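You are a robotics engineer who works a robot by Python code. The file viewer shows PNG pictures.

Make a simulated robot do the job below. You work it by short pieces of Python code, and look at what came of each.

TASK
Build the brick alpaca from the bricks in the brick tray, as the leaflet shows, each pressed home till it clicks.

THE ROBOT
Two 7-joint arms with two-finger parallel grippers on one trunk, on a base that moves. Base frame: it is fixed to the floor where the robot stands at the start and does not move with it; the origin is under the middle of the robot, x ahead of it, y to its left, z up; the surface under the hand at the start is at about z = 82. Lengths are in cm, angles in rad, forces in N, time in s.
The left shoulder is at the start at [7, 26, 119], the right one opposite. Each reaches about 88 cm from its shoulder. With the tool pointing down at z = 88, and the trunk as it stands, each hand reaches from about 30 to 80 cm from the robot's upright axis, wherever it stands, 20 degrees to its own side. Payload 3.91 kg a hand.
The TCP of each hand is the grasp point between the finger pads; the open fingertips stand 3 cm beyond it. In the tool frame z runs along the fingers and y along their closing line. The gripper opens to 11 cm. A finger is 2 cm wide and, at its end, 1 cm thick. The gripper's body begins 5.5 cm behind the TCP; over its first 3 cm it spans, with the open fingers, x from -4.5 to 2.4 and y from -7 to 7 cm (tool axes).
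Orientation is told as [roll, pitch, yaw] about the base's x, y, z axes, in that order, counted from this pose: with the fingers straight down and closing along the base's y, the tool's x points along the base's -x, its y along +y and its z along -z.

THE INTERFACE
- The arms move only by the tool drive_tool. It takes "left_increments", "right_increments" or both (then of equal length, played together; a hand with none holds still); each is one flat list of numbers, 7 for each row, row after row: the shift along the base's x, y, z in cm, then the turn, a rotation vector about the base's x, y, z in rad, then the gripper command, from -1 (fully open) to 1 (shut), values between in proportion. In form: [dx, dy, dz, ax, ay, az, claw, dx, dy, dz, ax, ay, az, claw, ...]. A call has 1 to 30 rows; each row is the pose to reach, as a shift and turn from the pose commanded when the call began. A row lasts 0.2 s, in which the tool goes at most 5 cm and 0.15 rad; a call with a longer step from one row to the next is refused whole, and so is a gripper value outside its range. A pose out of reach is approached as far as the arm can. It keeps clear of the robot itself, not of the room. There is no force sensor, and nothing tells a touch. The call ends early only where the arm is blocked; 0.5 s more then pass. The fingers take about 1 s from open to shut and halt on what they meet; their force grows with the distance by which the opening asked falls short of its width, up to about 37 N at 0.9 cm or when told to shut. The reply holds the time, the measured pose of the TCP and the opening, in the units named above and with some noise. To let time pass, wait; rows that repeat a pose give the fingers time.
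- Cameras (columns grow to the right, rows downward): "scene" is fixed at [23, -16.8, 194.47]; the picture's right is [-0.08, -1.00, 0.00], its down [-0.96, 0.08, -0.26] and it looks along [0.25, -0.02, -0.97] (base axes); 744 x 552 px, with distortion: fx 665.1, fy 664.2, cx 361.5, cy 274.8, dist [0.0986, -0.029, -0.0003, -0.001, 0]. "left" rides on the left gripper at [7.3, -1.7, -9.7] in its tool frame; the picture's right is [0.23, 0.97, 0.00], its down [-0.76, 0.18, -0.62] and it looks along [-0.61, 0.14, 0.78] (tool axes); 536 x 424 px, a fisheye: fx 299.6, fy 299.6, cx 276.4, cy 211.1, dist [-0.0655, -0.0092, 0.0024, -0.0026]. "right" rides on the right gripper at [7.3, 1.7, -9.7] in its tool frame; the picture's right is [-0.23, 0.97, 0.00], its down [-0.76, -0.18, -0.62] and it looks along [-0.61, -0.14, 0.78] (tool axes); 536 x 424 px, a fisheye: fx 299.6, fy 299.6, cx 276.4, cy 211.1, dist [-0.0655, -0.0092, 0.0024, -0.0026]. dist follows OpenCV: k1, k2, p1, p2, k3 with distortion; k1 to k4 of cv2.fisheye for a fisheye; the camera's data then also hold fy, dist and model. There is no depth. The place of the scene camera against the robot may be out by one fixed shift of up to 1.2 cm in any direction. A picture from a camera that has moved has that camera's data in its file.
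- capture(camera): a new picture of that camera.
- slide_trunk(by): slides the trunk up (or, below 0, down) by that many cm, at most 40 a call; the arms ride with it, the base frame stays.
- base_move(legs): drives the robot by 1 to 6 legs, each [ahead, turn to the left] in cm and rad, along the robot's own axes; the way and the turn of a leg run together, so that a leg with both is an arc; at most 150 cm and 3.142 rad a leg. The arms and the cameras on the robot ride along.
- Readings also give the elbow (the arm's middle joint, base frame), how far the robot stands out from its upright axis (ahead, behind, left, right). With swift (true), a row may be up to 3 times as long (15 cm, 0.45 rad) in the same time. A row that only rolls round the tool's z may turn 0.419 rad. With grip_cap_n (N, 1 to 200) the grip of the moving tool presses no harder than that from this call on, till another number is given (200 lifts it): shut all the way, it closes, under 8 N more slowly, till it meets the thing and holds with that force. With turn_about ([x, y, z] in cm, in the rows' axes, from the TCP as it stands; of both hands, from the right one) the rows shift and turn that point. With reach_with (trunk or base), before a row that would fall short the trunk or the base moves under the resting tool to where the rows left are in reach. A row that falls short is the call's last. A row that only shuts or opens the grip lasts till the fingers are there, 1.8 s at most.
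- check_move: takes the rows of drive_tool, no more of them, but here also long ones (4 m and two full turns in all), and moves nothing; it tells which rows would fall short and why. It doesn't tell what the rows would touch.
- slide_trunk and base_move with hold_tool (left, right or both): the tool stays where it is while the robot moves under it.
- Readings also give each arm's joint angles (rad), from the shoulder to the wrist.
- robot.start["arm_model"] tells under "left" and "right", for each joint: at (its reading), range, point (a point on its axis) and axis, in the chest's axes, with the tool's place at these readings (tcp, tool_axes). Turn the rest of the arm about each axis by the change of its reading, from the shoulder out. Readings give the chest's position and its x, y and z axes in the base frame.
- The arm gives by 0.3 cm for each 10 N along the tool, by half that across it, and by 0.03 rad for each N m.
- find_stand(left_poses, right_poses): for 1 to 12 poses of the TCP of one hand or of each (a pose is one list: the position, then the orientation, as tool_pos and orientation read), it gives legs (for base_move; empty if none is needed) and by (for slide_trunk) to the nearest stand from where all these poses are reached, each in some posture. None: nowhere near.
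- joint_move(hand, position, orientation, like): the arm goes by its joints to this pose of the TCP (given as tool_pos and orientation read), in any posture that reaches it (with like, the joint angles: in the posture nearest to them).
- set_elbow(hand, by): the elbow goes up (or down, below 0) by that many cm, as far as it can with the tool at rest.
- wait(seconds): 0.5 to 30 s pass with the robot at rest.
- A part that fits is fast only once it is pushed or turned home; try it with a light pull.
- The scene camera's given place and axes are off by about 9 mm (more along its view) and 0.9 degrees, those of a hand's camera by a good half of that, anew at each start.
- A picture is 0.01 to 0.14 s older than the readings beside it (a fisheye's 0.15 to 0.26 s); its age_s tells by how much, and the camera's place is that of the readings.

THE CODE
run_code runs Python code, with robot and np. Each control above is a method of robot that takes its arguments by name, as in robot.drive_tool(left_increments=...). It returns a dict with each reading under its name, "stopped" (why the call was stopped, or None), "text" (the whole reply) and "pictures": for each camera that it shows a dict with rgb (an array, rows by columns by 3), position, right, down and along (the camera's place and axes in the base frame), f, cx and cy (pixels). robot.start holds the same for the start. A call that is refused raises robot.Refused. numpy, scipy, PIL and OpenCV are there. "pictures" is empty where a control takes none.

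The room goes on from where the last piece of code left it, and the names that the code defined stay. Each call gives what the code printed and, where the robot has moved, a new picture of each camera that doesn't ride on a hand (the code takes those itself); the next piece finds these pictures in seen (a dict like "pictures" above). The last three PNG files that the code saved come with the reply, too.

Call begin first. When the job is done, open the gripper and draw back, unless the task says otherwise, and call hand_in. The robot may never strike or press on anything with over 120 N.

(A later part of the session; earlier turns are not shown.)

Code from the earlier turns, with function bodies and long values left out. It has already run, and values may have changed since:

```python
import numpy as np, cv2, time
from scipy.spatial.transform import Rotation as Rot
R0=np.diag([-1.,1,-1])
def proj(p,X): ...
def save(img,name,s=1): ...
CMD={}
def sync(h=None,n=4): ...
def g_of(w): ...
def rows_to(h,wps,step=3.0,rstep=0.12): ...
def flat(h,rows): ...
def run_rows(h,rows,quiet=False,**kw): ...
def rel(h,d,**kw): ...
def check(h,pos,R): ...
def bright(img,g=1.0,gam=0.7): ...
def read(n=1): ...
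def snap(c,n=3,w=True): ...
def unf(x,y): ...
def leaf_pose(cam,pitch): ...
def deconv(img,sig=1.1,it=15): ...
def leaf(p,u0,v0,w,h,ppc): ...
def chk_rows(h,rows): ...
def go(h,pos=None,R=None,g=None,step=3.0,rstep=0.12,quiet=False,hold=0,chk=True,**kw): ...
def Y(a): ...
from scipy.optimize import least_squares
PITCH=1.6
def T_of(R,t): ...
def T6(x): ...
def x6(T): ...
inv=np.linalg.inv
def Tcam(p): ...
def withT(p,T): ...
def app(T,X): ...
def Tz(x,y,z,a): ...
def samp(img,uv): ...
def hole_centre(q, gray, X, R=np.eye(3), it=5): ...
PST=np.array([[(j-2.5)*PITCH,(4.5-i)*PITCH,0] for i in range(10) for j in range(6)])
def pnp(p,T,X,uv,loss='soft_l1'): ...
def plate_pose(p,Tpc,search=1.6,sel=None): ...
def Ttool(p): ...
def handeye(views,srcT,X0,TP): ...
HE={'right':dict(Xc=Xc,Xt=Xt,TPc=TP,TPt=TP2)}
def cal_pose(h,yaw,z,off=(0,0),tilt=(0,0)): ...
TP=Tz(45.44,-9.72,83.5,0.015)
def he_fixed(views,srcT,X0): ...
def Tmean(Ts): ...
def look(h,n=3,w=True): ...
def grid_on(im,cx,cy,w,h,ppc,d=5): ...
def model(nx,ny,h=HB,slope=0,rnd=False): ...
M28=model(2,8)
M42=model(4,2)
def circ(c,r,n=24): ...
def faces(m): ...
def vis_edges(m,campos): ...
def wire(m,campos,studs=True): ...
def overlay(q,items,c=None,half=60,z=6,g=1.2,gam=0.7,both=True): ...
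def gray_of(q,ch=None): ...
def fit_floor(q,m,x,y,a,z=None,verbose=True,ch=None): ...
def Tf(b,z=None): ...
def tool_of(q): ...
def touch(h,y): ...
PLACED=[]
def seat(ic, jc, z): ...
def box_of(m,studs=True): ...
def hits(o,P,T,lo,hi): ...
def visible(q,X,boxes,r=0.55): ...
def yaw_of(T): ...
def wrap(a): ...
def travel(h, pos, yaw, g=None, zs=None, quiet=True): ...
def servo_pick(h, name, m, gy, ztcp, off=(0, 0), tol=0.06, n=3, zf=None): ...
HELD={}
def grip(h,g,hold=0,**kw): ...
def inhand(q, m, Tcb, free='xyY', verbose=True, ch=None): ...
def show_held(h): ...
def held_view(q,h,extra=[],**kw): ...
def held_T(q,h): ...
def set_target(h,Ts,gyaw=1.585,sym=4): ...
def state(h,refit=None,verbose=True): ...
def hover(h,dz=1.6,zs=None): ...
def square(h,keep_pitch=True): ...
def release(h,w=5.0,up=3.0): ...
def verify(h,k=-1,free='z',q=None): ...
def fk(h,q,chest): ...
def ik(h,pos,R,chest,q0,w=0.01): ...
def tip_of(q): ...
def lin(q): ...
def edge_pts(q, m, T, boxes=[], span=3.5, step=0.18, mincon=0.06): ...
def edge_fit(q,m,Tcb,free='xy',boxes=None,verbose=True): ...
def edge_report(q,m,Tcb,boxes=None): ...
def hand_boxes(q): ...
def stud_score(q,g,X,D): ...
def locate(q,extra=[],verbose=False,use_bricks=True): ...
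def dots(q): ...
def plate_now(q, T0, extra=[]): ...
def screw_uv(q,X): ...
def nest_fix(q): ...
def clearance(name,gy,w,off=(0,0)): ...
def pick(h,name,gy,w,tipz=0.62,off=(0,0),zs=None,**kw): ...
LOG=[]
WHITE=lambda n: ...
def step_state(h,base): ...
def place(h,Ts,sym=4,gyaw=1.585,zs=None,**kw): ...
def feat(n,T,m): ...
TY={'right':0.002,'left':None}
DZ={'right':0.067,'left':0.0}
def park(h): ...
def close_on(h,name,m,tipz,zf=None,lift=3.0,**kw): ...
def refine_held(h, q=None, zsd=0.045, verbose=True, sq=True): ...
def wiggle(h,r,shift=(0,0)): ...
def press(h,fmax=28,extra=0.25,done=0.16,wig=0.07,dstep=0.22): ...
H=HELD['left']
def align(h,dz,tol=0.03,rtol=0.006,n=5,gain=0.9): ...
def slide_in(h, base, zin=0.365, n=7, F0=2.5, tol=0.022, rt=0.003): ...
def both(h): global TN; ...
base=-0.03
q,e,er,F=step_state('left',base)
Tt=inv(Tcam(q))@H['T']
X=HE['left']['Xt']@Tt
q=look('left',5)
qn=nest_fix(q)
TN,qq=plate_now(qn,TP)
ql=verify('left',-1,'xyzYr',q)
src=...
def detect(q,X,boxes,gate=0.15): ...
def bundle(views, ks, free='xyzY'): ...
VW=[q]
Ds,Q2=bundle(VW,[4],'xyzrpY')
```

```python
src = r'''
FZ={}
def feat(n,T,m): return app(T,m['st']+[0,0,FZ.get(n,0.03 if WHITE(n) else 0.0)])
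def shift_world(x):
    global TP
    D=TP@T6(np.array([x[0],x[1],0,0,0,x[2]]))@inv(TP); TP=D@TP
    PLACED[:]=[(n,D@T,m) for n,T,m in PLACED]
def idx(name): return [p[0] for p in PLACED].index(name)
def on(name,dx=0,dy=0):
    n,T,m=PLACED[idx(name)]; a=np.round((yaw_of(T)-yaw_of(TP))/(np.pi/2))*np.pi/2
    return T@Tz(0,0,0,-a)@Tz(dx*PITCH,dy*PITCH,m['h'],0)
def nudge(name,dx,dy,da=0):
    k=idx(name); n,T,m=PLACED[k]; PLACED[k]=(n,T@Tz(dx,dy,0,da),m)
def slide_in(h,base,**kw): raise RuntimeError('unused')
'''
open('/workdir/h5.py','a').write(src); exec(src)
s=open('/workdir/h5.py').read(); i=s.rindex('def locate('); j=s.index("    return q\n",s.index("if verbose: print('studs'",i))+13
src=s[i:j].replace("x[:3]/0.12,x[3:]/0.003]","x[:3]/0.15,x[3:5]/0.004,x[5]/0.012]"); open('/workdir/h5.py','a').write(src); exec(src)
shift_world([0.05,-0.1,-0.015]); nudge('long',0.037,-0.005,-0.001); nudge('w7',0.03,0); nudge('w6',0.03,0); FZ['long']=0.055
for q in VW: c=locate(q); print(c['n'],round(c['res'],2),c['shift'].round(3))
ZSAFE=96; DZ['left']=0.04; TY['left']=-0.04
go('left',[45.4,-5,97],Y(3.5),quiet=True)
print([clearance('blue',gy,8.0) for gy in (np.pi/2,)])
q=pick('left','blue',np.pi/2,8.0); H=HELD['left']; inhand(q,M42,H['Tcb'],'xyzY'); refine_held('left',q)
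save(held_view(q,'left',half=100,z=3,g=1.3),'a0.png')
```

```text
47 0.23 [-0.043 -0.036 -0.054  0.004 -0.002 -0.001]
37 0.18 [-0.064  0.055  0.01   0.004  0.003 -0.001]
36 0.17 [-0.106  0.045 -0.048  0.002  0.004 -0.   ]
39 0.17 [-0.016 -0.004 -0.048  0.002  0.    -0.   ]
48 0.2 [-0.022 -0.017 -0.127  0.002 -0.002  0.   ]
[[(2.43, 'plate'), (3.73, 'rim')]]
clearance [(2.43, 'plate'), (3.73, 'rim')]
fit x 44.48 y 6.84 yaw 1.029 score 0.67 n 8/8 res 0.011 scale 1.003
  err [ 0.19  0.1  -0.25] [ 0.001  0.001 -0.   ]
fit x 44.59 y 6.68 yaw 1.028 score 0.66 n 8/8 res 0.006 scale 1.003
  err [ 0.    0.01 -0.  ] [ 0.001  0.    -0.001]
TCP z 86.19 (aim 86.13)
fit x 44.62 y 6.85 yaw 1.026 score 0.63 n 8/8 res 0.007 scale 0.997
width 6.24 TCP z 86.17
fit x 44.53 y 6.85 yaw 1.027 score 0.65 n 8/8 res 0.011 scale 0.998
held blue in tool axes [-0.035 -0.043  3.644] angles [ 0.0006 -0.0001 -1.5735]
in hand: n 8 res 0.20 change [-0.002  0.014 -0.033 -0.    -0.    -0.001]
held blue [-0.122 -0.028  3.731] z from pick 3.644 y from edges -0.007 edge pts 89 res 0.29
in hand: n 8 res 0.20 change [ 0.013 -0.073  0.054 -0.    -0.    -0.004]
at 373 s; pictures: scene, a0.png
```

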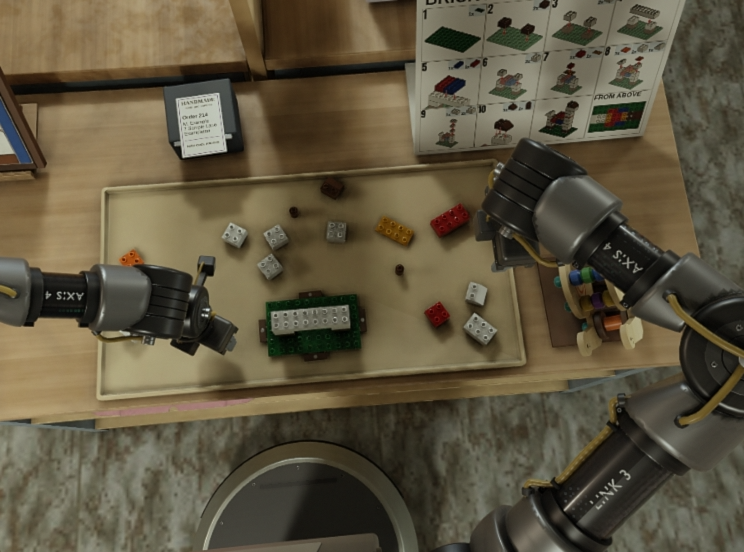

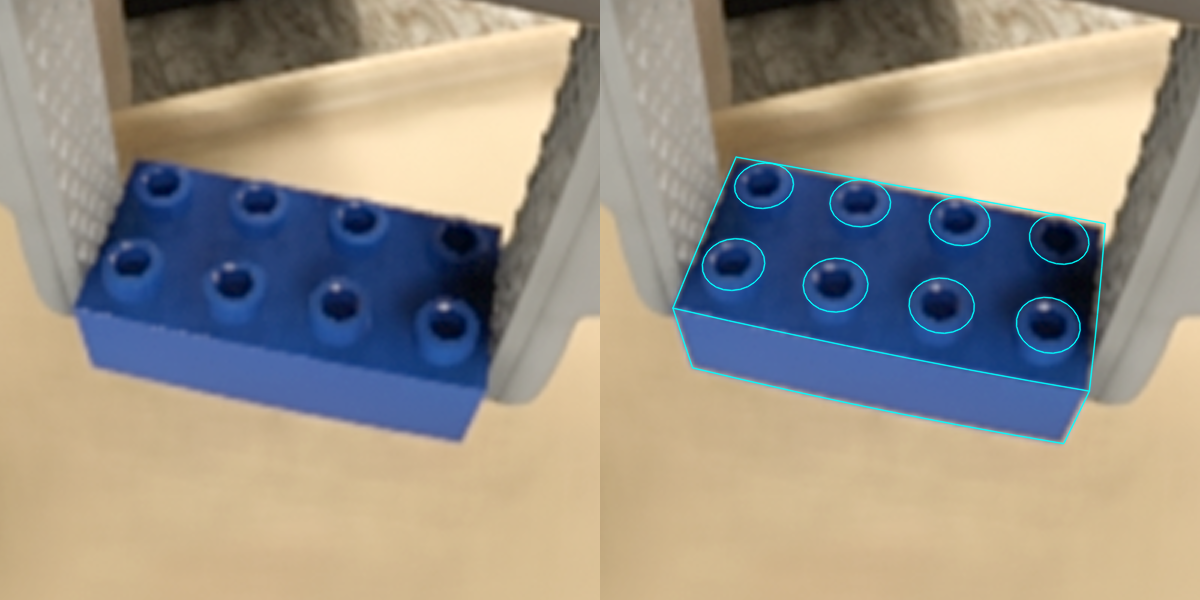

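```python
src = r'''
def set_held(h,t):
    Xt=HE[h]['Xt']; T=Xt@HELD[h]['Tcb']; T[:3,3]=t; HELD[h]['Tcb']=inv(Xt)@T; show_held(h)
def blend_held(h,q=None,wh=0.4):
    # mean of the outline's and the stud holes' estimates
    H=HELD[h]; Xt=HE[h]['Xt']; q=refine_held(h,q,verbose=False); te=(Xt@H['Tcb'])[:3,3]; m=H['m']; zh=te[2]
    if len(m['st'])>2: zh=(Xt@inhand(q,m,H['Tcb'],'xyz',verbose=False))[2,3]+(0.05 if WHITE(H['name']) else 0)
    z=te[2]+np.clip(zh-te[2],-0.15,0.15)*(0.5 if len(m['st'])>4 else 0.25); z=0.75*z+0.25*H['z0']
    u=te-[0,0,m['h']*0.3]-Xt[:3,3]; t=te+u/u[2]*(z-te[2]); T=Xt@H['Tcb']; T[:3,3]=t
    th=(Xt@inhand(q,m,inv(Xt)@T,'xy',verbose=False))[:3,3]; w=wh*(0.4 if WHITE(H['name']) else 1)
    out=t*(1-w)+th*w; out[1]=0.4*out[1]+0.6*TY[h]
    print('edges',te.round(3),'holes z %.3f'%zh,'pick z %.3f'%H['z0'],'| at z: edges',t.round(3),'holes',th.round(3)); set_held(h,out); return q
def press(h,fmax=23,extra=0.25,done=0.17,dstep=0.2,cycles=2,lean=0.0):
    q,e,er=state(h,verbose=False); base=tool_of(q)[2,3]-CMD[h][0][2]; H=HELD[h]; H['base']=base; F=0; ok=False; z1=0
    for cyc in range(cycles):
        for k in range(8):
            if F>2.5 or e[2]<0.2: break
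            d=-0.45*e[:2]*(np.abs(e[:2])>0.02); rel(h,[d[0],d[1],-0.11],quiet=True); q,e,er,F=step_state(h,base)
        z1=max(z1,e[2])
        for k in range(12):
            if e[2]<done and (z1-e[2]>0.18 or e[2]<0.08): ok=True; break
            if F>fmax: break
            rel(h,[0,0,-dstep],quiet=True); q,e,er,F=step_state(h,base)
        if ok: break
        print('  not seated; easing off'); rel(h,[-0.5*e[0],-0.5*e[1],(F+0.5)*0.03],quiet=True,hold=2); q,e,er,F=step_state(h,base)
    if not ok: return False,q
    z0=e[2]; rel(h,[0,0,-extra],quiet=True); q,e,er,F=step_state(h,base)
    Ttrue=inv(Tcam(q))@H['T']; LOG.append(dict(h=h,name=H['name'],Tcb=H['Tcb'].copy(),true=Ttrue,q=q,q0=H.get('q')))
    print('  seated pose in tool axes',(HE[h]['Xt']@Ttrue)[:3,3].round(3))
    rel(h,[0,0,max(0,F*0.03-0.08)],quiet=True)
    return bool(abs(e[2]-z0)<0.06),q
'''
open('/workdir/h5.py','a').write(src); exec(src)
blend_held('left',q)
q=place('left',on('long',0,-1),sym=2)
ok,q=press('left'); print(ok)
save(held_view(q,'left',[(PLACED[4][1],M28)],half=110,z=3,g=1.3),'a0.png')
```

```text
edges [-0.122 -0.028  3.731] holes z 3.681 pick z 3.644 | at z: edges [-0.097 -0.032  3.69 ] holes [-0.058 -0.04   3.69 ]
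held blue in tool axes [-0.081 -0.038  3.69 ] angles [ 0.0006  0.     -1.5708]
tool at seat [ 45.49 -11.5   92.59] yaw 1.570
  brick-seat [-0.164  0.098  1.272] [ 0.0021 -0.0039  0.0021] studs 26 res 0.18 z over cmd -0.13 read z 93.83 w 6.24
  brick-seat [-0.104 -0.026  1.145] [ 0.0023 -0.0047  0.0026] studs 26 res 0.17 z over cmd -0.04 read z 93.75 w 6.24
  brick-seat [-0.088  0.015  1.129] [ 0.0019 -0.0036  0.0027] studs 26 res 0.22 z over cmd -0.06 read z 93.75 w 6.24
  brick-seat [-0.073 -0.009  0.807] [ 0.0023 -0.0047  0.0022] studs 26 res 0.22 z over cmd 0.03 read z 93.19 w 6.24
  brick-seat [ 0.048 -0.036  0.675] [ 0.0021 -0.0039  0.0033] studs 23 res 0.16 z over cmd -0.02 read z 93.22 w 6.24
  brick-seat [ 0.07  -0.065  0.758] [0.0037 0.0045 0.003 ] studs 23 res 0.17 z over cmd 0.07 read z 93.36 w 6.24
  brick-seat [-0.034 -0.082  0.631] [0.0037 0.004  0.0025] studs 22 res 0.23 z over cmd -0.00 read z 93.17 w 6.24
  brick-seat [-0.016 -0.022  0.658] [ 0.0036 -0.0038  0.0024] studs 23 res 0.15 z over cmd 0.01 read z 93.22 w 6.24
  z 0.491 xy [0.042 0.1  ] [0.002 0.    0.001] F~-2 n 26 res 0.51
  z 0.449 xy [ 0.01  -0.018] [ 0.004 -0.004  0.001] F~0 n 23 res 0.18
  z 0.406 xy [ 0.012 -0.021] [ 0.005 -0.004  0.   ] F~3 n 25 res 0.15
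  z 0.388 xy [ 0.01  -0.024] [ 0.004 -0.004  0.001] F~9 n 25 res 0.19
  z 0.330 xy [0.017 0.   ] [ 0.002 -0.003  0.002] F~14 n 25 res 0.25
  z 0.201 xy [ 0.012 -0.023] [ 0.003 -0.004  0.002] F~16 n 26 res 0.17
  z 0.075 xy [ 0.006 -0.018] [ 0.001 -0.004  0.001] F~18 n 26 res 0.18
  z 0.061 xy [ 0.01 -0.02] [ 0.001 -0.002  0.001] F~26 n 27 res 0.17
  seated pose in tool axes [-0.101 -0.028  3.751]
True
at 393 s; pictures: scene, a0.png
```

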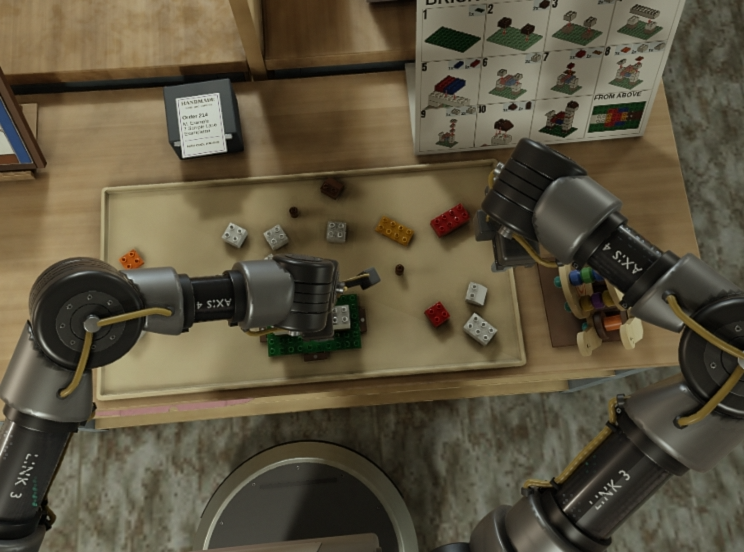

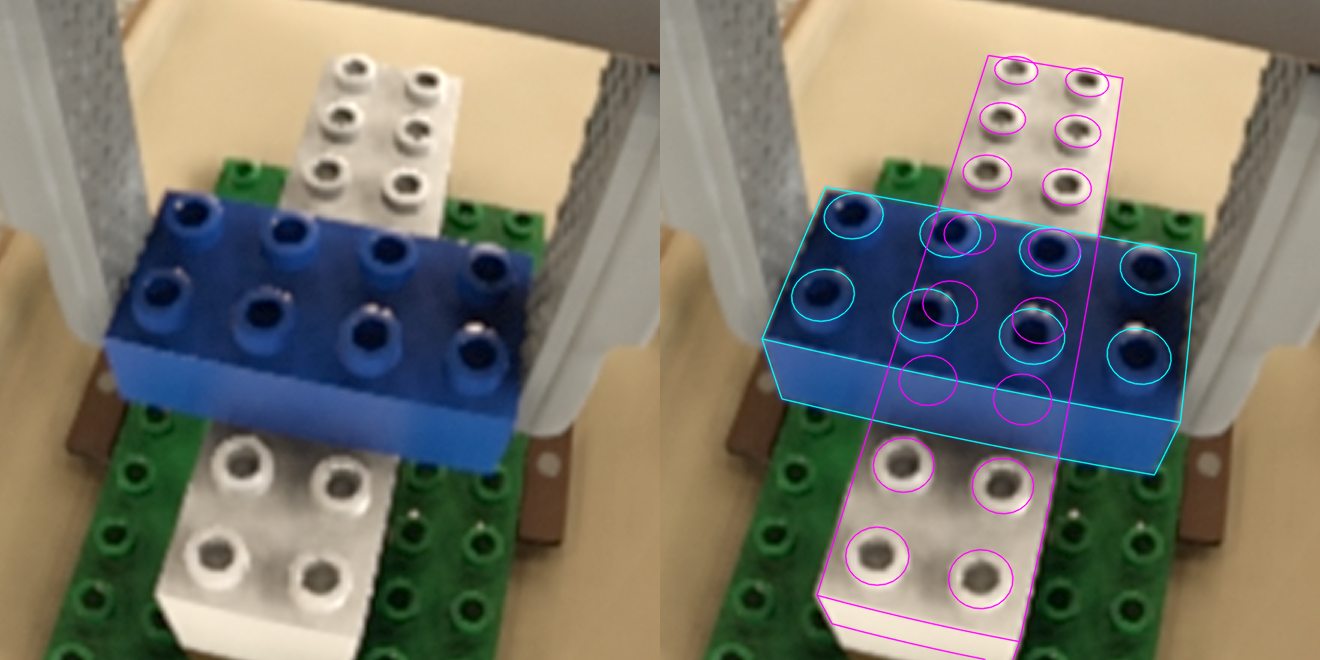

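```python
src = r'''
def raise_model(name,dz):
    k=idx(name); n,T,m=PLACED[k]; PLACED[k]=(n,T@Tz(0,0,dz,0),m)
def top_z(): return max(T[2,3]+m['h']+0.46 for n,T,m in PLACED)
def release(h,w=5.0,up=3.0,dz=0.0):
    global ZSAFE
    H=HELD[h]; grip(h,g_of(w),hold=1); PLACED.append((H['name'],H['Ts']@Tz(0,0,dz,0),H['m'])); del HELD[h]
    rel(h,[0,0,up],quiet=True,step=1.0); ZSAFE=max(ZSAFE,top_z()+5.5)
def align(h,dz,tol=0.03,rtol=0.006,n=5,off=(0,0)):
    for k in range(n):
        q,e,er=state(h); d=np.array([off[0],off[1],dz])-e
        if q['n']<4: raise RuntimeError('plate not found')
        if np.abs(d[:2]).max()<tol and abs(d[2])<0.09 and np.abs(er).max()<rtol: break
        if k==n-1: break
        gr=np.where(np.abs(er)>0.012,0.8,0.45)*(np.abs(er)>0.0048); dR=Rot.from_rotvec(-er*gr).as_matrix(); arm=tool_of(q)[:3,3]-held_T(q,h)[:3,3]
        d=np.sign(d)*np.where(np.abs(d)>0.12,np.abs(d)-0.05,np.abs(d)*0.55)*(np.abs(d)>0.015)
        go(h,CMD[h][0]+d+dR@arm-arm,dR@CMD[h][1],quiet=True,step=0.8)
    return q,e,er
def place(h,Ts,sym=4,gyaw=1.57,zs=None,off=None,high=2.9):
    set_target(h,Ts,gyaw,sym); H=HELD[h]
    if off is None:
        hover(h,1.4,zs); align(h,0.95,tol=0.08,n=2)
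    else:
        travel(h,H['Tt'][:3,3]+[off[0],off[1],high],H['gy'],zs=zs); align(h,high,tol=0.07,n=4,off=off)
        rel(h,[0,0,0.8-high],quiet=True,step=0.5); q,e,er=state(h)
        if e[2]>1.1: raise RuntimeError('caught on the neighbour')
    q,e,er=align(h,0.68,tol=0.035,n=7)
    return q
'''
open('/workdir/h5.py','a').write(src); exec(src)
release('left',w=8,dz=0.055); raise_model('long',0.055); FZ['long']=0.0; raise_model('w6',0.03); raise_model('w7',0.03)
verify('left',-1,'xyzY'); park('left')
q=pick('right','red',np.pi/2,8.0); blend_held('right',q)
save(held_view(q,'right',half=100,z=3,g=1.3),'a0.png')
```

```text
check blue studs 29 in hand: n 8 res 0.12 change [-0.008  0.002  0.004 -0.     0.    -0.001]
clearance [(1.42, 'yel'), (4.13, 'rim')]
fit x 62.20 y -35.49 yaw -1.105 score 0.75 n 8/8 res 0.004 scale 1.000
  err [ 0.09 -0.08 -0.48] [-0.005  0.003 -0.006]
fit x 62.20 y -35.49 yaw -1.108 score 0.76 n 8/8 res 0.007 scale 1.001
  err [-0.03  0.03 -0.01] [0.004 0.003 0.001]
TCP z 86.27 (aim 86.19)
fit x 62.18 y -35.47 yaw -1.108 score 0.79 n 8/8 res 0.009 scale 1.006
width 6.22 TCP z 86.26
fit x 62.07 y -35.50 yaw -1.107 score 0.81 n 8/8 res 0.010 scale 1.004
held red in tool axes [-0.059 -0.001  3.694] angles [ 0.0057  0.0017 -1.5704]
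edges [-0.041  0.004  3.732] holes z 3.650 pick z 3.694 | at z: edges [-0.017  0.011  3.692] holes [-0.056 -0.004  3.691]
held red in tool axes [-0.033  0.003  3.692] angles [ 0.0057  0.     -1.5708]
at 411 s; pictures: scene, a0.png
```

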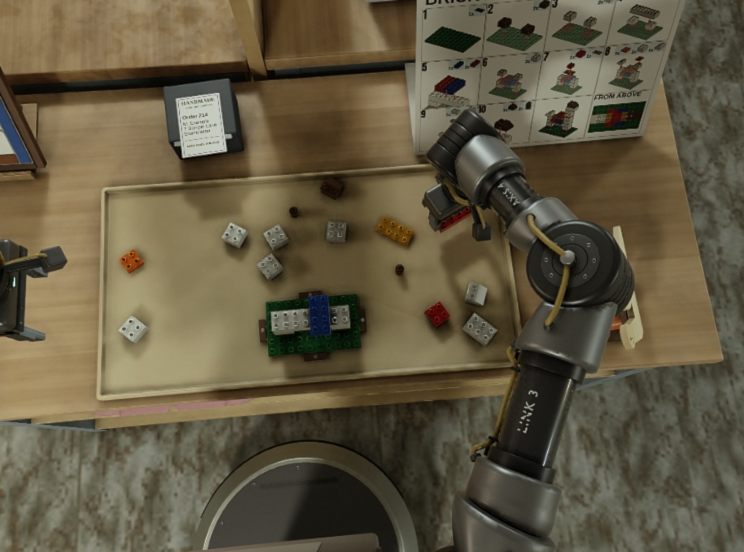

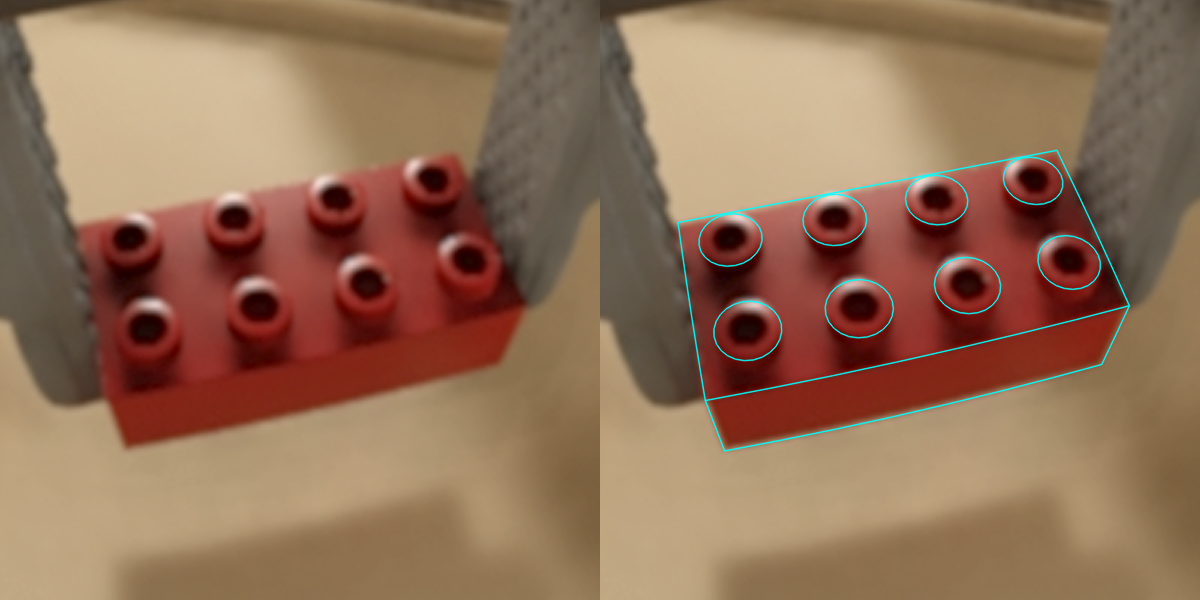

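```python
q=place('right',on('long',0,1),sym=2,off=(0,0.22))
ok,q=press('right'); print(ok)
save(held_view(q,'right',[(PLACED[4][1],M28),(PLACED[5][1],M42)],half=110,z=3,g=1.3),'a0.png')
```

```text
tool at seat [45.53 -8.24 92.65] yaw 1.570
  brick-seat [0.005 0.237 3.039] [ 0.0148 -0.0012  0.0065] studs 20 res 0.19 z over cmd 0.14 read z 95.63 w 6.22
  brick-seat [-0.004  0.206  2.945] [-0.0026  0.0006  0.007 ] studs 18 res 0.25 z over cmd 0.13 read z 95.58 w 6.22
  brick-seat [0.019 0.144 2.922] [-0.0037  0.0021 -0.0009] studs 19 res 0.29 z over cmd 0.13 read z 95.53 w 6.22
  brick-seat [0.032 0.267 2.89 ] [-0.0048  0.0007 -0.0021] studs 18 res 0.19 z over cmd 0.11 read z 95.54 w 6.22
  brick-seat [0.01  0.237 0.753] [-0.0037  0.0024 -0.0008] studs 18 res 0.19 z over cmd 0.08 read z 93.31 w 6.22
  brick-seat [0.016 0.224 0.765] [-0.0038  0.0018 -0.0012] studs 18 res 0.16 z over cmd 0.09 read z 93.32 w 6.22
  brick-seat [0.045 0.039 0.732] [-0.0033  0.0014 -0.002 ] studs 18 res 0.17 z over cmd 0.10 read z 93.39 w 6.22
  brick-seat [0.042 0.049 0.73 ] [-0.0035  0.0013 -0.0017] studs 19 res 0.34 z over cmd 0.13 read z 93.40 w 6.22
  brick-seat [-0.023 -0.026  0.7  ] [-0.0038  0.0013 -0.0018] studs 19 res 0.14 z over cmd 0.13 read z 93.31 w 6.22
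  z 0.582 xy [-0.008  0.095] [-0.003  0.002 -0.002] F~-0 n 19 res 0.16
  z 0.449 xy [0.005 0.005] [-0.004  0.001 -0.003] F~-1 n 22 res 0.20
  z 0.323 xy [-0.037  0.033] [-0.004  0.002 -0.   ] F~-2 n 21 res 0.29
  z 0.318 xy [-0.008  0.004] [-0.001  0.    -0.001] F~2 n 22 res 0.18
  z 0.296 xy [-0.007  0.004] [-0.001  0.    -0.002] F~5 n 22 res 0.18
  z 0.279 xy [-0.008  0.006] [-0.003 -0.    -0.002] F~11 n 22 res 0.16
  z 0.143 xy [-0.008  0.004] [-0.002 -0.    -0.001] F~13 n 22 res 0.20
  z -0.021 xy [-0.01   0.002] [-0.001 -0.001 -0.001] F~14 n 22 res 0.17
  z -0.019 xy [-0.011  0.002] [-0.001 -0.001 -0.   ] F~23 n 22 res 0.17
  seated pose in tool axes [-0.031 -0.008  3.672]
True
at 433 s; pictures: scene, a0.png
```

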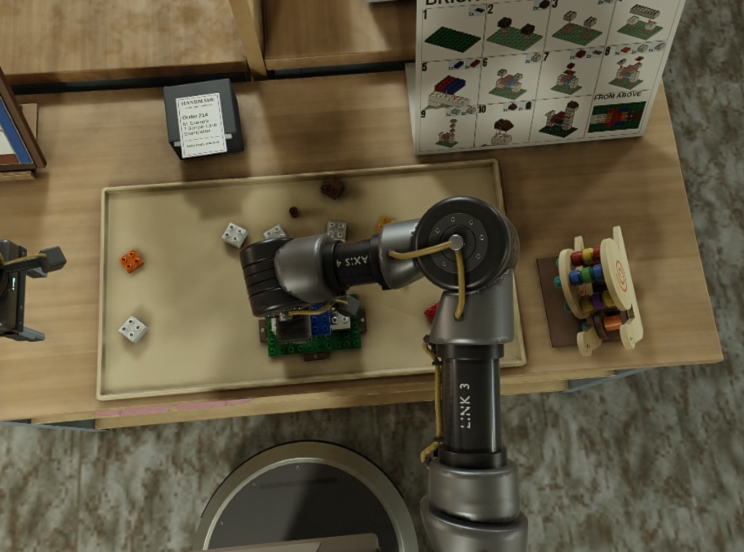

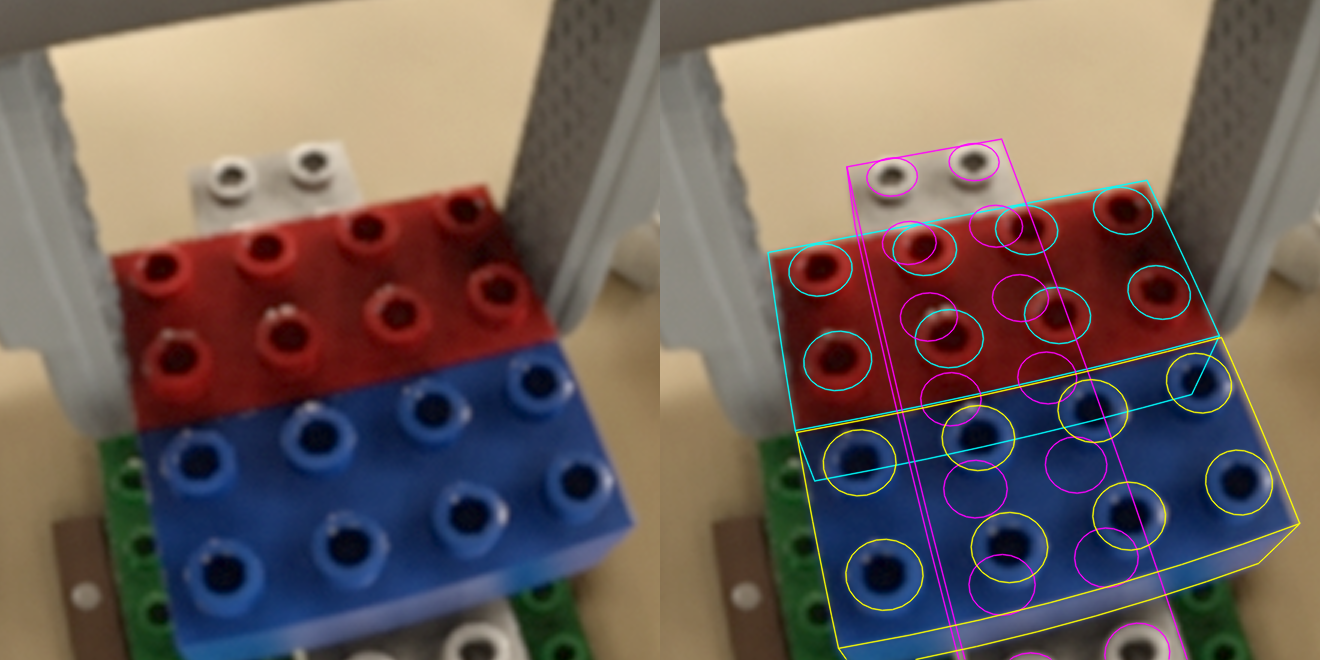

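```python
release('right',w=8); verify('right',-1,'xyzY')
q=pick('right','w5',np.pi/2,4.8); blend_held('right',q)
q=place('right',on('long',0,3),off=(0,0.22))
ok,q=press('right'); print(ok)
save(held_view(q,'right',[(PLACED[6][1],M42)],half=90,z=4,g=1.2),'a0.png')
```

```text
check red studs 23 in hand: n 8 res 0.18 change [ 0.003 -0.009  0.011 -0.     0.    -0.001]
clearance [(2.86, 'bsl'), (5.9, 'e1')]
fit x 61.88 y -15.03 yaw -0.181 score 0.62 n 4/4 res 0.013 scale 1.008
  err [ 0.18  0.26 -0.73] [-0.005 -0.001 -0.016]
fit x 61.86 y -14.99 yaw -0.173 score 0.62 n 4/4 res 0.010 scale 1.006
  err [-0.07  0.01  0.09] [ 0.004 -0.003  0.006]
TCP z 86.16 (aim 86.19)
fit x 61.82 y -15.10 yaw -0.172 score 0.69 n 4/4 res 0.008 scale 0.998
width 3.03 TCP z 86.23
fit x 61.85 y -15.15 yaw -0.194 score 0.67 n 4/4 res 0.022 scale 0.990
held w5 in tool axes [0.221 0.014 3.629] angles [ 0.005  -0.0033 -1.5852]
edges [0.168 0.009 3.697] holes z 3.652 pick z 3.629 | at z: edges [0.182 0.013 3.671] holes [0.189 0.015 3.671]
held w5 in tool axes [0.183 0.007 3.671] angles [ 0.0049  0.     -1.5708]
tool at seat [45.54 -4.82 92.63] yaw 1.570
  brick-seat [0.217 0.007 3.077] [0.0081 0.0031 0.0069] studs 17 res 0.14 z over cmd 0.18 read z 95.60 w 3.03
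  brick-seat [-0.036  0.15   2.966] [0.0062 0.0028 0.0045] studs 17 res 0.08 z over cmd 0.19 read z 95.43 w 3.03
  brick-seat [-0.058  0.265  2.874] [0.0065 0.0027 0.0077] studs 17 res 0.40 z over cmd 0.14 read z 95.49 w 3.03
  brick-seat [-0.023  0.254  2.907] [-0.001   0.0028 -0.0026] studs 17 res 0.34 z over cmd 0.16 read z 95.49 w 3.03
  brick-seat [-0.115  0.292  0.815] [-0.0013  0.0027 -0.0021] studs 16 res 0.31 z over cmd 0.17 read z 93.39 w 3.03
  brick-seat [-0.113  0.292  0.825] [-0.0013  0.0026 -0.0022] studs 16 res 0.36 z over cmd 0.18 read z 93.40 w 3.03
  brick-seat [-0.098  0.095  0.722] [-0.0026  0.0027 -0.0023] studs 16 res 0.08 z over cmd 0.17 read z 93.39 w 3.03
  brick-seat [ 0.025 -0.014  0.7  ] [-0.0026  0.0027 -0.0026] studs 16 res 0.08 z over cmd 0.17 read z 93.45 w 3.03
  z 0.580 xy [ 0.008 -0.01 ] [-0.002  0.004 -0.002] F~-0 n 16 res 0.40
  z 0.469 xy [0.049 0.01 ] [-0.002  0.002 -0.003] F~-0 n 16 res 0.10
  z 0.394 xy [-0.012 -0.014] [-0.002  0.002  0.004] F~1 n 16 res 0.10
  z 0.387 xy [-0.011 -0.016] [-0.002  0.001  0.004] F~4 n 16 res 0.09
  z 0.368 xy [-0.014 -0.016] [-0.002  0.001  0.004] F~10 n 16 res 0.09
  z 0.338 xy [-0.012 -0.014] [-0.003 -0.     0.004] F~16 n 16 res 0.11
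  z 0.138 xy [-0.009 -0.017] [-0.004 -0.001  0.004] F~16 n 15 res 0.09
  z 0.035 xy [-0.01  -0.015] [-0.004  0.001  0.004] F~21 n 15 res 0.08
  seated pose in tool axes [ 0.168 -0.003  3.706]
False
at 466 s; pictures: scene, a0.png
```

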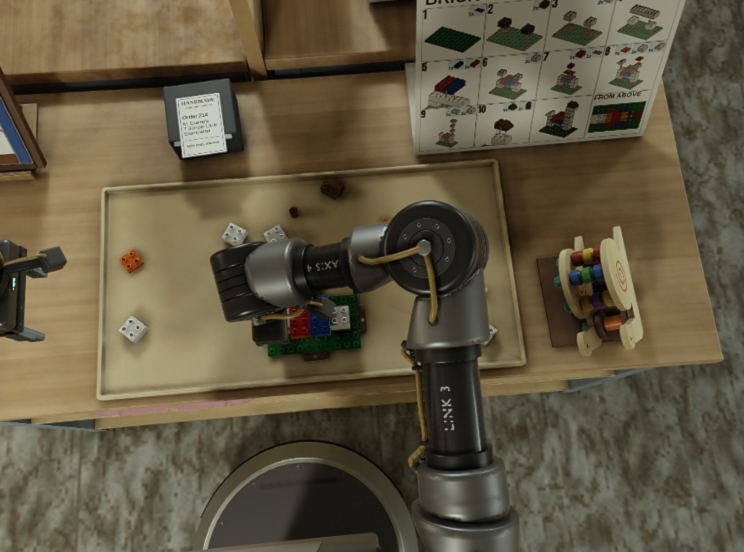

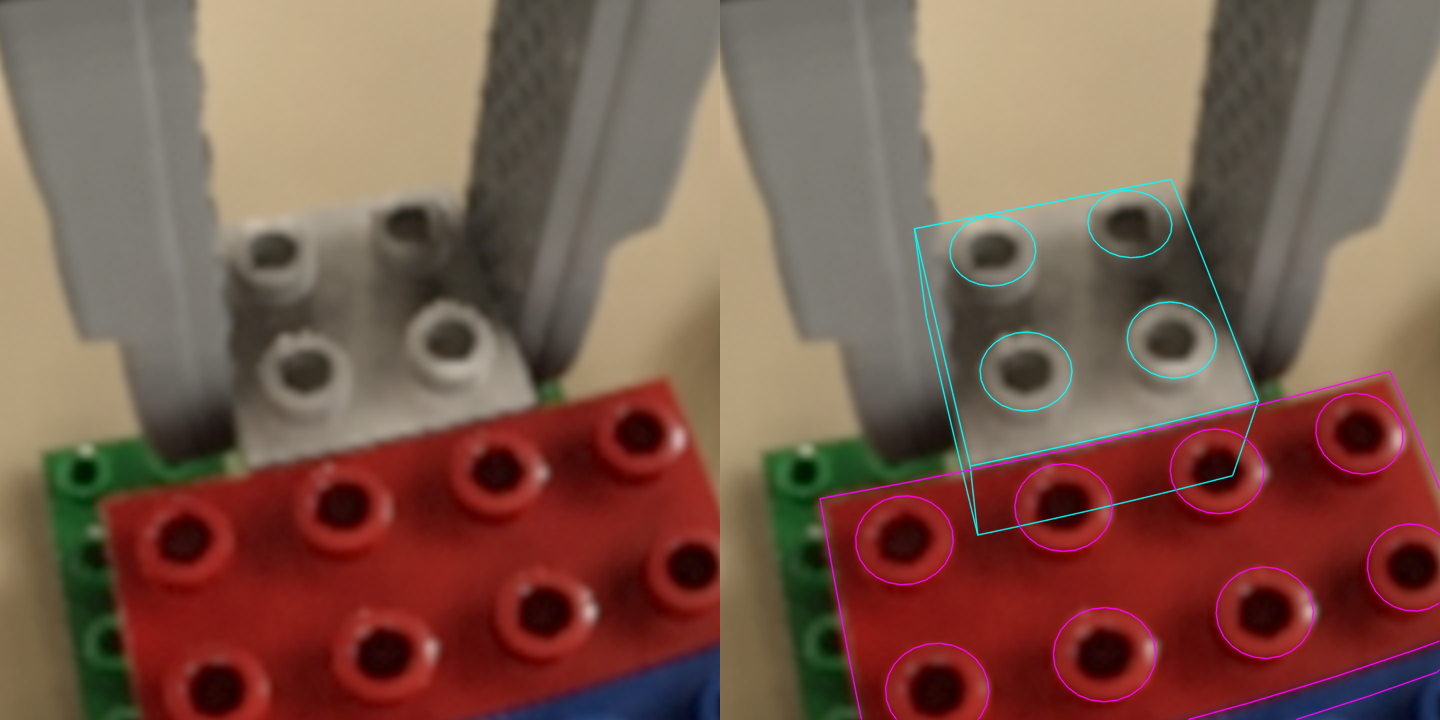

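```python
s=open('/workdir/h5.py').read(); i=s.rindex('def press('); j=s.index("def raise_model",i)
src=s[i:j].replace("    z0=e[2]; rel(h,[0,0,-extra],quiet=True); q,e,er,F=step_state(h,base)\n","    for k in range(3):\n        z0=e[2]; rel(h,[0,0,-extra],quiet=True); q,e,er,F=step_state(h,base)\n        if z0-e[2]<0.03: break\n"); open('/workdir/h5.py','a').write('\n'+src); exec(src)
base=HELD['right']['base']; rel('right',[0,0,-0.75],quiet=True); q,e,er,F=step_state('right',base); rel('right',[0,0,F*0.03-0.08],quiet=True)
assert e[2]<0.07
release('right',w=4.6); verify('right',-1,'xyzY'); park('right')
print(clearance('w4',np.pi/2,4.8),clearance('w4',0,4.8))
q=pick('left','w4',np.pi/2,4.8); blend_held('left',q)
q=place('left',on('long',0,-3),off=(0,-0.22))
save(dots(q),'a1.png')
ok,q=press('left'); print(ok)
save(held_view(q,'left',[(PLACED[5][1],M42)],half=90,z=4,g=1.2),'a0.png')
```

```text
z 0.036 xy [-0.011 -0.016] [-0.003  0.     0.004] F~28 n 15 res 0.08
check w5 studs 17 in hand: n 4 res 0.16 change [ 0.016  0.029 -0.072 -0.    -0.    -0.007]
[(0.56, 'rim'), (7.09, 'ora')] [(0.64, 'rim'), (7.52, 'ora')]
clearance [(0.56, 'rim'), (7.09, 'ora')]
fit x 47.36 y 20.65 yaw 0.823 score 0.61 n 4/4 res 0.008 scale 1.002
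  err [ 0.08  0.12 -0.32] [-0.001  0.001  0.012]
fit x 47.28 y 20.70 yaw 0.833 score 0.62 n 4/4 res 0.010 scale 1.009
  err [-0.04  0.04 -0.04] [-0.002  0.002  0.013]
fit x 47.32 y 20.65 yaw 0.823 score 0.59 n 4/4 res 0.010 scale 1.011
  err [ 0.02 -0.05  0.  ] [-0.001  0.001 -0.005]
TCP z 86.10 (aim 86.13)
fit x 47.34 y 20.67 yaw 0.822 score 0.59 n 4/4 res 0.006 scale 1.002
width 3.05 TCP z 86.07
fit x 47.35 y 20.75 yaw 0.835 score 0.62 n 4/4 res 0.007 scale 0.995
held w4 in tool axes [ 0.062 -0.044  3.545] angles [ 0.001   0.0017 -1.5639]
edges [ 0.007 -0.029  3.615] holes z 3.639 pick z 3.545 | at z: edges [ 0.015 -0.03   3.602] holes [ 0.023 -0.044  3.602]
held w4 in tool axes [ 0.016 -0.037  3.602] angles [ 0.001   0.     -1.5708]
tool at seat [ 45.49 -14.6   92.56] yaw 1.570
  brick-seat [-0.209 -0.33   2.977] [-0.002  -0.0046  0.0059] studs 17 res 0.17 z over cmd 0.08 read z 95.53 w 3.06
  brick-seat [-0.007 -0.277  2.831] [-0.0017 -0.0041  0.001 ] studs 20 res 0.35 z over cmd -0.03 read z 95.41 w 3.06
  brick-seat [-0.007 -0.221  0.726] [-0.001  -0.0038  0.0003] studs 16 res 0.39 z over cmd -0.03 read z 93.29 w 3.06
  brick-seat [ 0.037 -0.231  0.749] [-0.0016 -0.0049  0.0067] studs 18 res 0.25 z over cmd -0.01 read z 93.30 w 3.06
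  brick-seat [-0.006 -0.048  0.709] [ 0.0007  0.003  -0.0019] studs 17 res 0.20 z over cmd -0.01 read z 93.25 w 3.06
  brick-seat [-0.018 -0.062  0.706] [ 0.0009  0.003  -0.0032] studs 17 res 0.20 z over cmd 0.00 read z 93.25 w 3.06
  brick-seat [0.059 0.001 0.654] [ 0.      0.0034 -0.0017] studs 17 res 0.20 z over cmd -0.04 read z 93.12 w 3.06
  brick-seat [ 0.044 -0.006  0.655] [-0.0001  0.0033 -0.0029] studs 17 res 0.19 z over cmd -0.05 read z 93.12 w 3.06
  brick-seat [0.047 0.001 0.656] [-0.0002  0.0028 -0.0028] studs 17 res 0.17 z over cmd -0.06 read z 93.12 w 3.06
  brick-seat [-0.006  0.045  0.732] [ 0.0005  0.0029 -0.0024] studs 18 res 0.20 z over cmd 0.00 read z 93.28 w 3.06
  z 0.628 xy [ 0.021 -0.014] [ 0.001  0.003 -0.002] F~0 n 16 res 0.21
  z 0.516 xy [-0.062 -0.029] [-0.     0.004 -0.003] F~0 n 17 res 0.27
  z 0.386 xy [-0.027  0.047] [-0.     0.004 -0.001] F~-0 n 17 res 0.24
  z 0.371 xy [0.002 0.026] [ 0.001  0.002 -0.005] F~3 n 18 res 0.21
  z 0.308 xy [0.012 0.019] [ 0.001  0.003 -0.002] F~7 n 19 res 0.22
  z 0.277 xy [0.014 0.035] [-0.001  0.003 -0.002] F~13 n 18 res 0.22
  z 0.016 xy [-0.019  0.048] [-0.001  0.005 -0.005] F~11 n 16 res 0.49
  z -0.028 xy [0.017 0.024] [ 0.     0.001 -0.001] F~18 n 15 res 0.28
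  z -0.025 xy [0.016 0.024] [ 0.     0.001 -0.001] F~26 n 15 res 0.26
  seated pose in tool axes [ 0.04  -0.021  3.577]
True
at 511 s; pictures: scene, a1.png, a0.png
```

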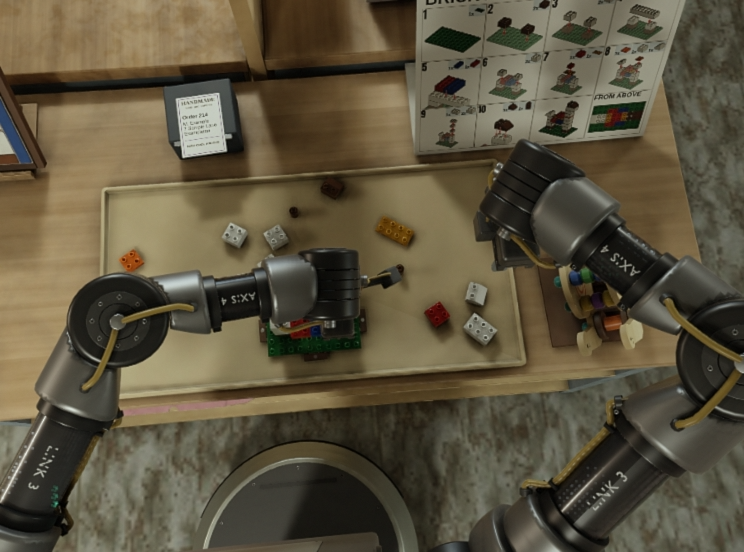

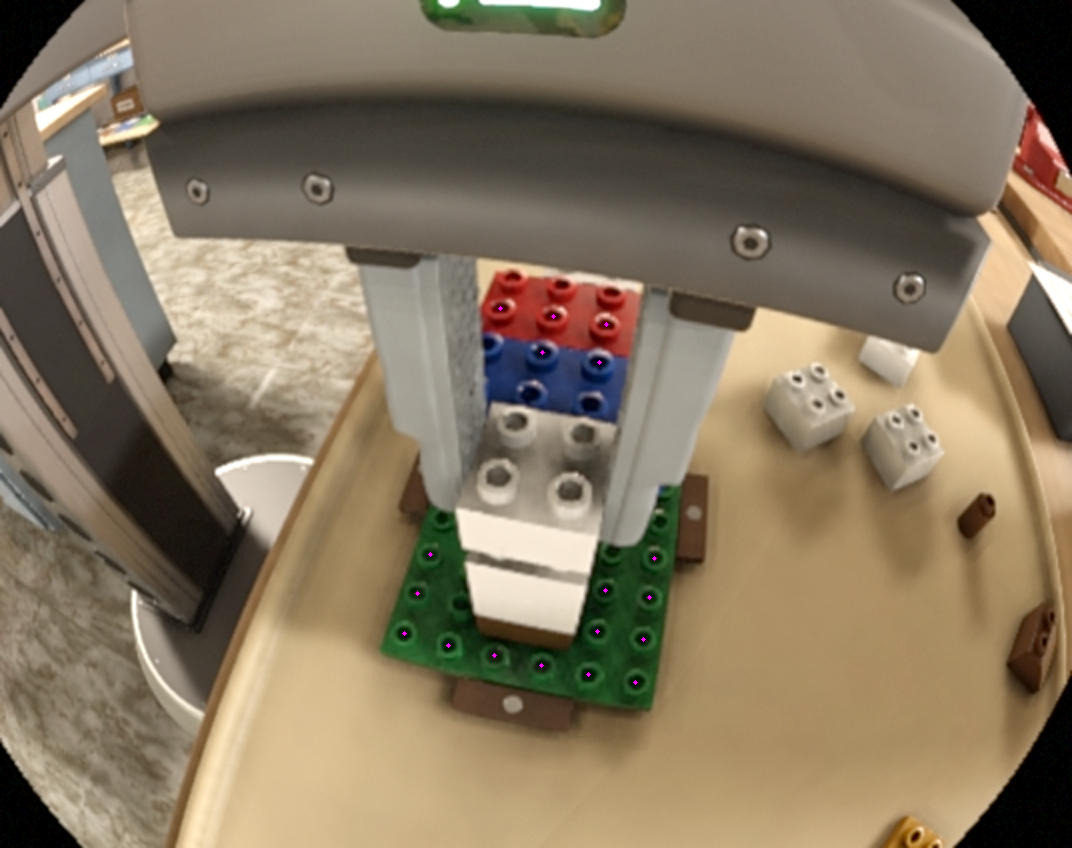

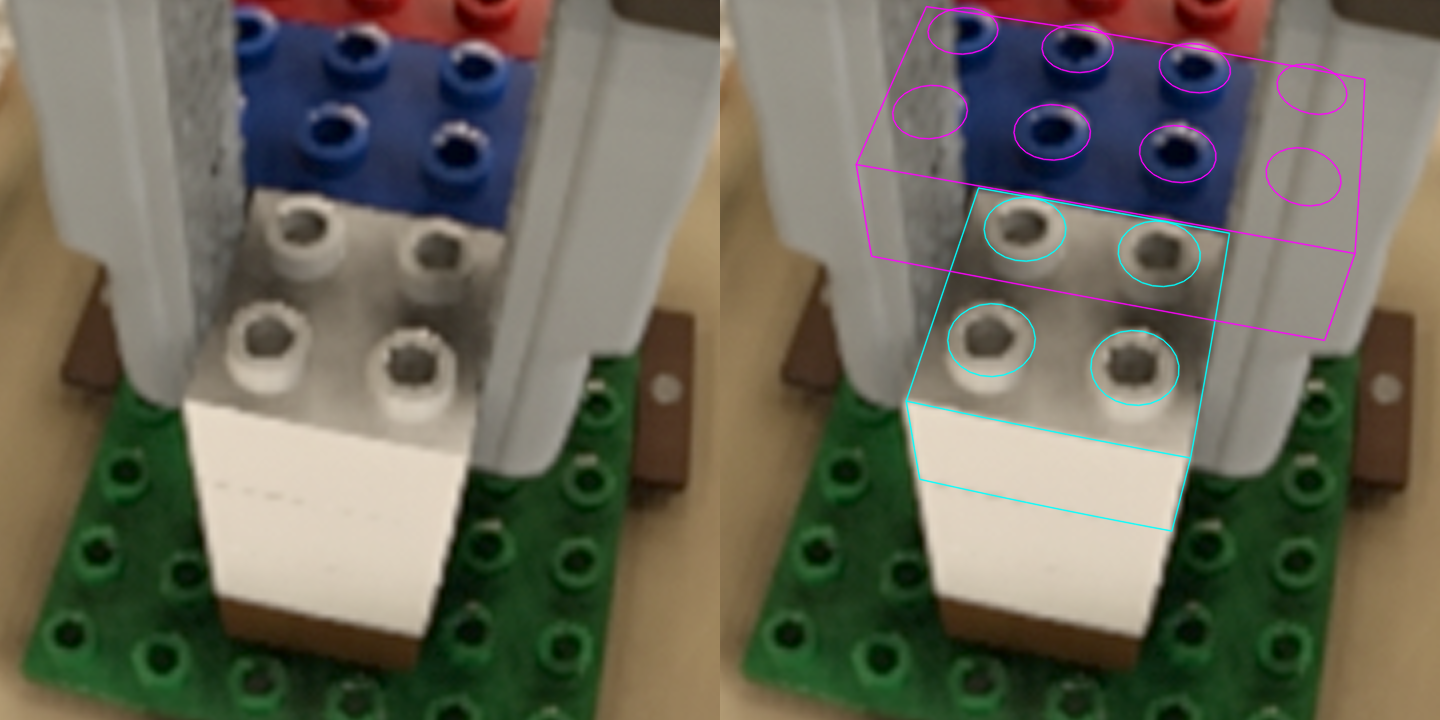

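```python
release('left',w=4.6,up=4)
def survey(h,c,z,ks,yaws=(1.57,2.6,3.6,4.6),free='xyzY',apply=True):
    VW=[]
    for yaw in yaws:
        go(h,[c[0],c[1],z],Y(yaw),g=-1,quiet=True); VW.append(look(h,4))
    Ds,Q2=bundle(VW,ks,free)
    if apply:
        for k,D in zip(ks,Ds):
            n,T,m=PLACED[k]; x=x6(D); PLACED[k]=(n,T@Tz(x[0],x[1],0,0),m); FZ[n]=FZ.get(n,0.03 if WHITE(n) else 0.0)+x[2]
    d=np.mean([x6(inv(TP)@Tcam(q0)@inv(Tcam(q))@TP) for q0,q in zip(VW,Q2)],0); print('plate shift',d.round(3))
    go(h,None,Y(3.0),quiet=True)
    return Q2,d
Q2,d=survey('left',(45.5,-9.8),97.5,[5,6,7,8]); shift_world([d[0]*0.7,d[1]*0.7,d[5]])
save(np.hstack([overlay(Q2[k],[(T,m) for n,T,m in PLACED[5:]],c=app(TP,[0,0,6])[0],half=130,z=3,g=1.1,both=False) for k in (0,2)]),'a1.png')
park('left')
```

```text
blue xyzY [ 0.019  0.009  0.008 -0.   ] obs [8, 8, 8, 8]
red xyzY [ 0.02   0.015  0.01  -0.   ] obs [8, 8, 8, 8]
w5 xyzY [ 0.024  0.023 -0.026 -0.002] obs [4, 4, 4, 4]
w4 xyzY [ 0.028  0.016 -0.025 -0.005] obs [4, 4, 4, 4]
res 0.14 plate obs [15, 15, 15, 12]
  plate against the readings [-0.053 -0.064 -0.038 -0.001 -0.002 -0.003]
  plate against the readings [-0.066  0.059 -0.1   -0.001 -0.003 -0.004]
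  plate against the readings [-0.012 -0.041 -0.169  0.    -0.004 -0.004]
  plate against the readings [ 0.018 -0.051 -0.086  0.004 -0.008 -0.002]
plate shift [-0.028 -0.024 -0.098  0.001 -0.004 -0.003]
at 530 s; pictures: scene, a1.png
```

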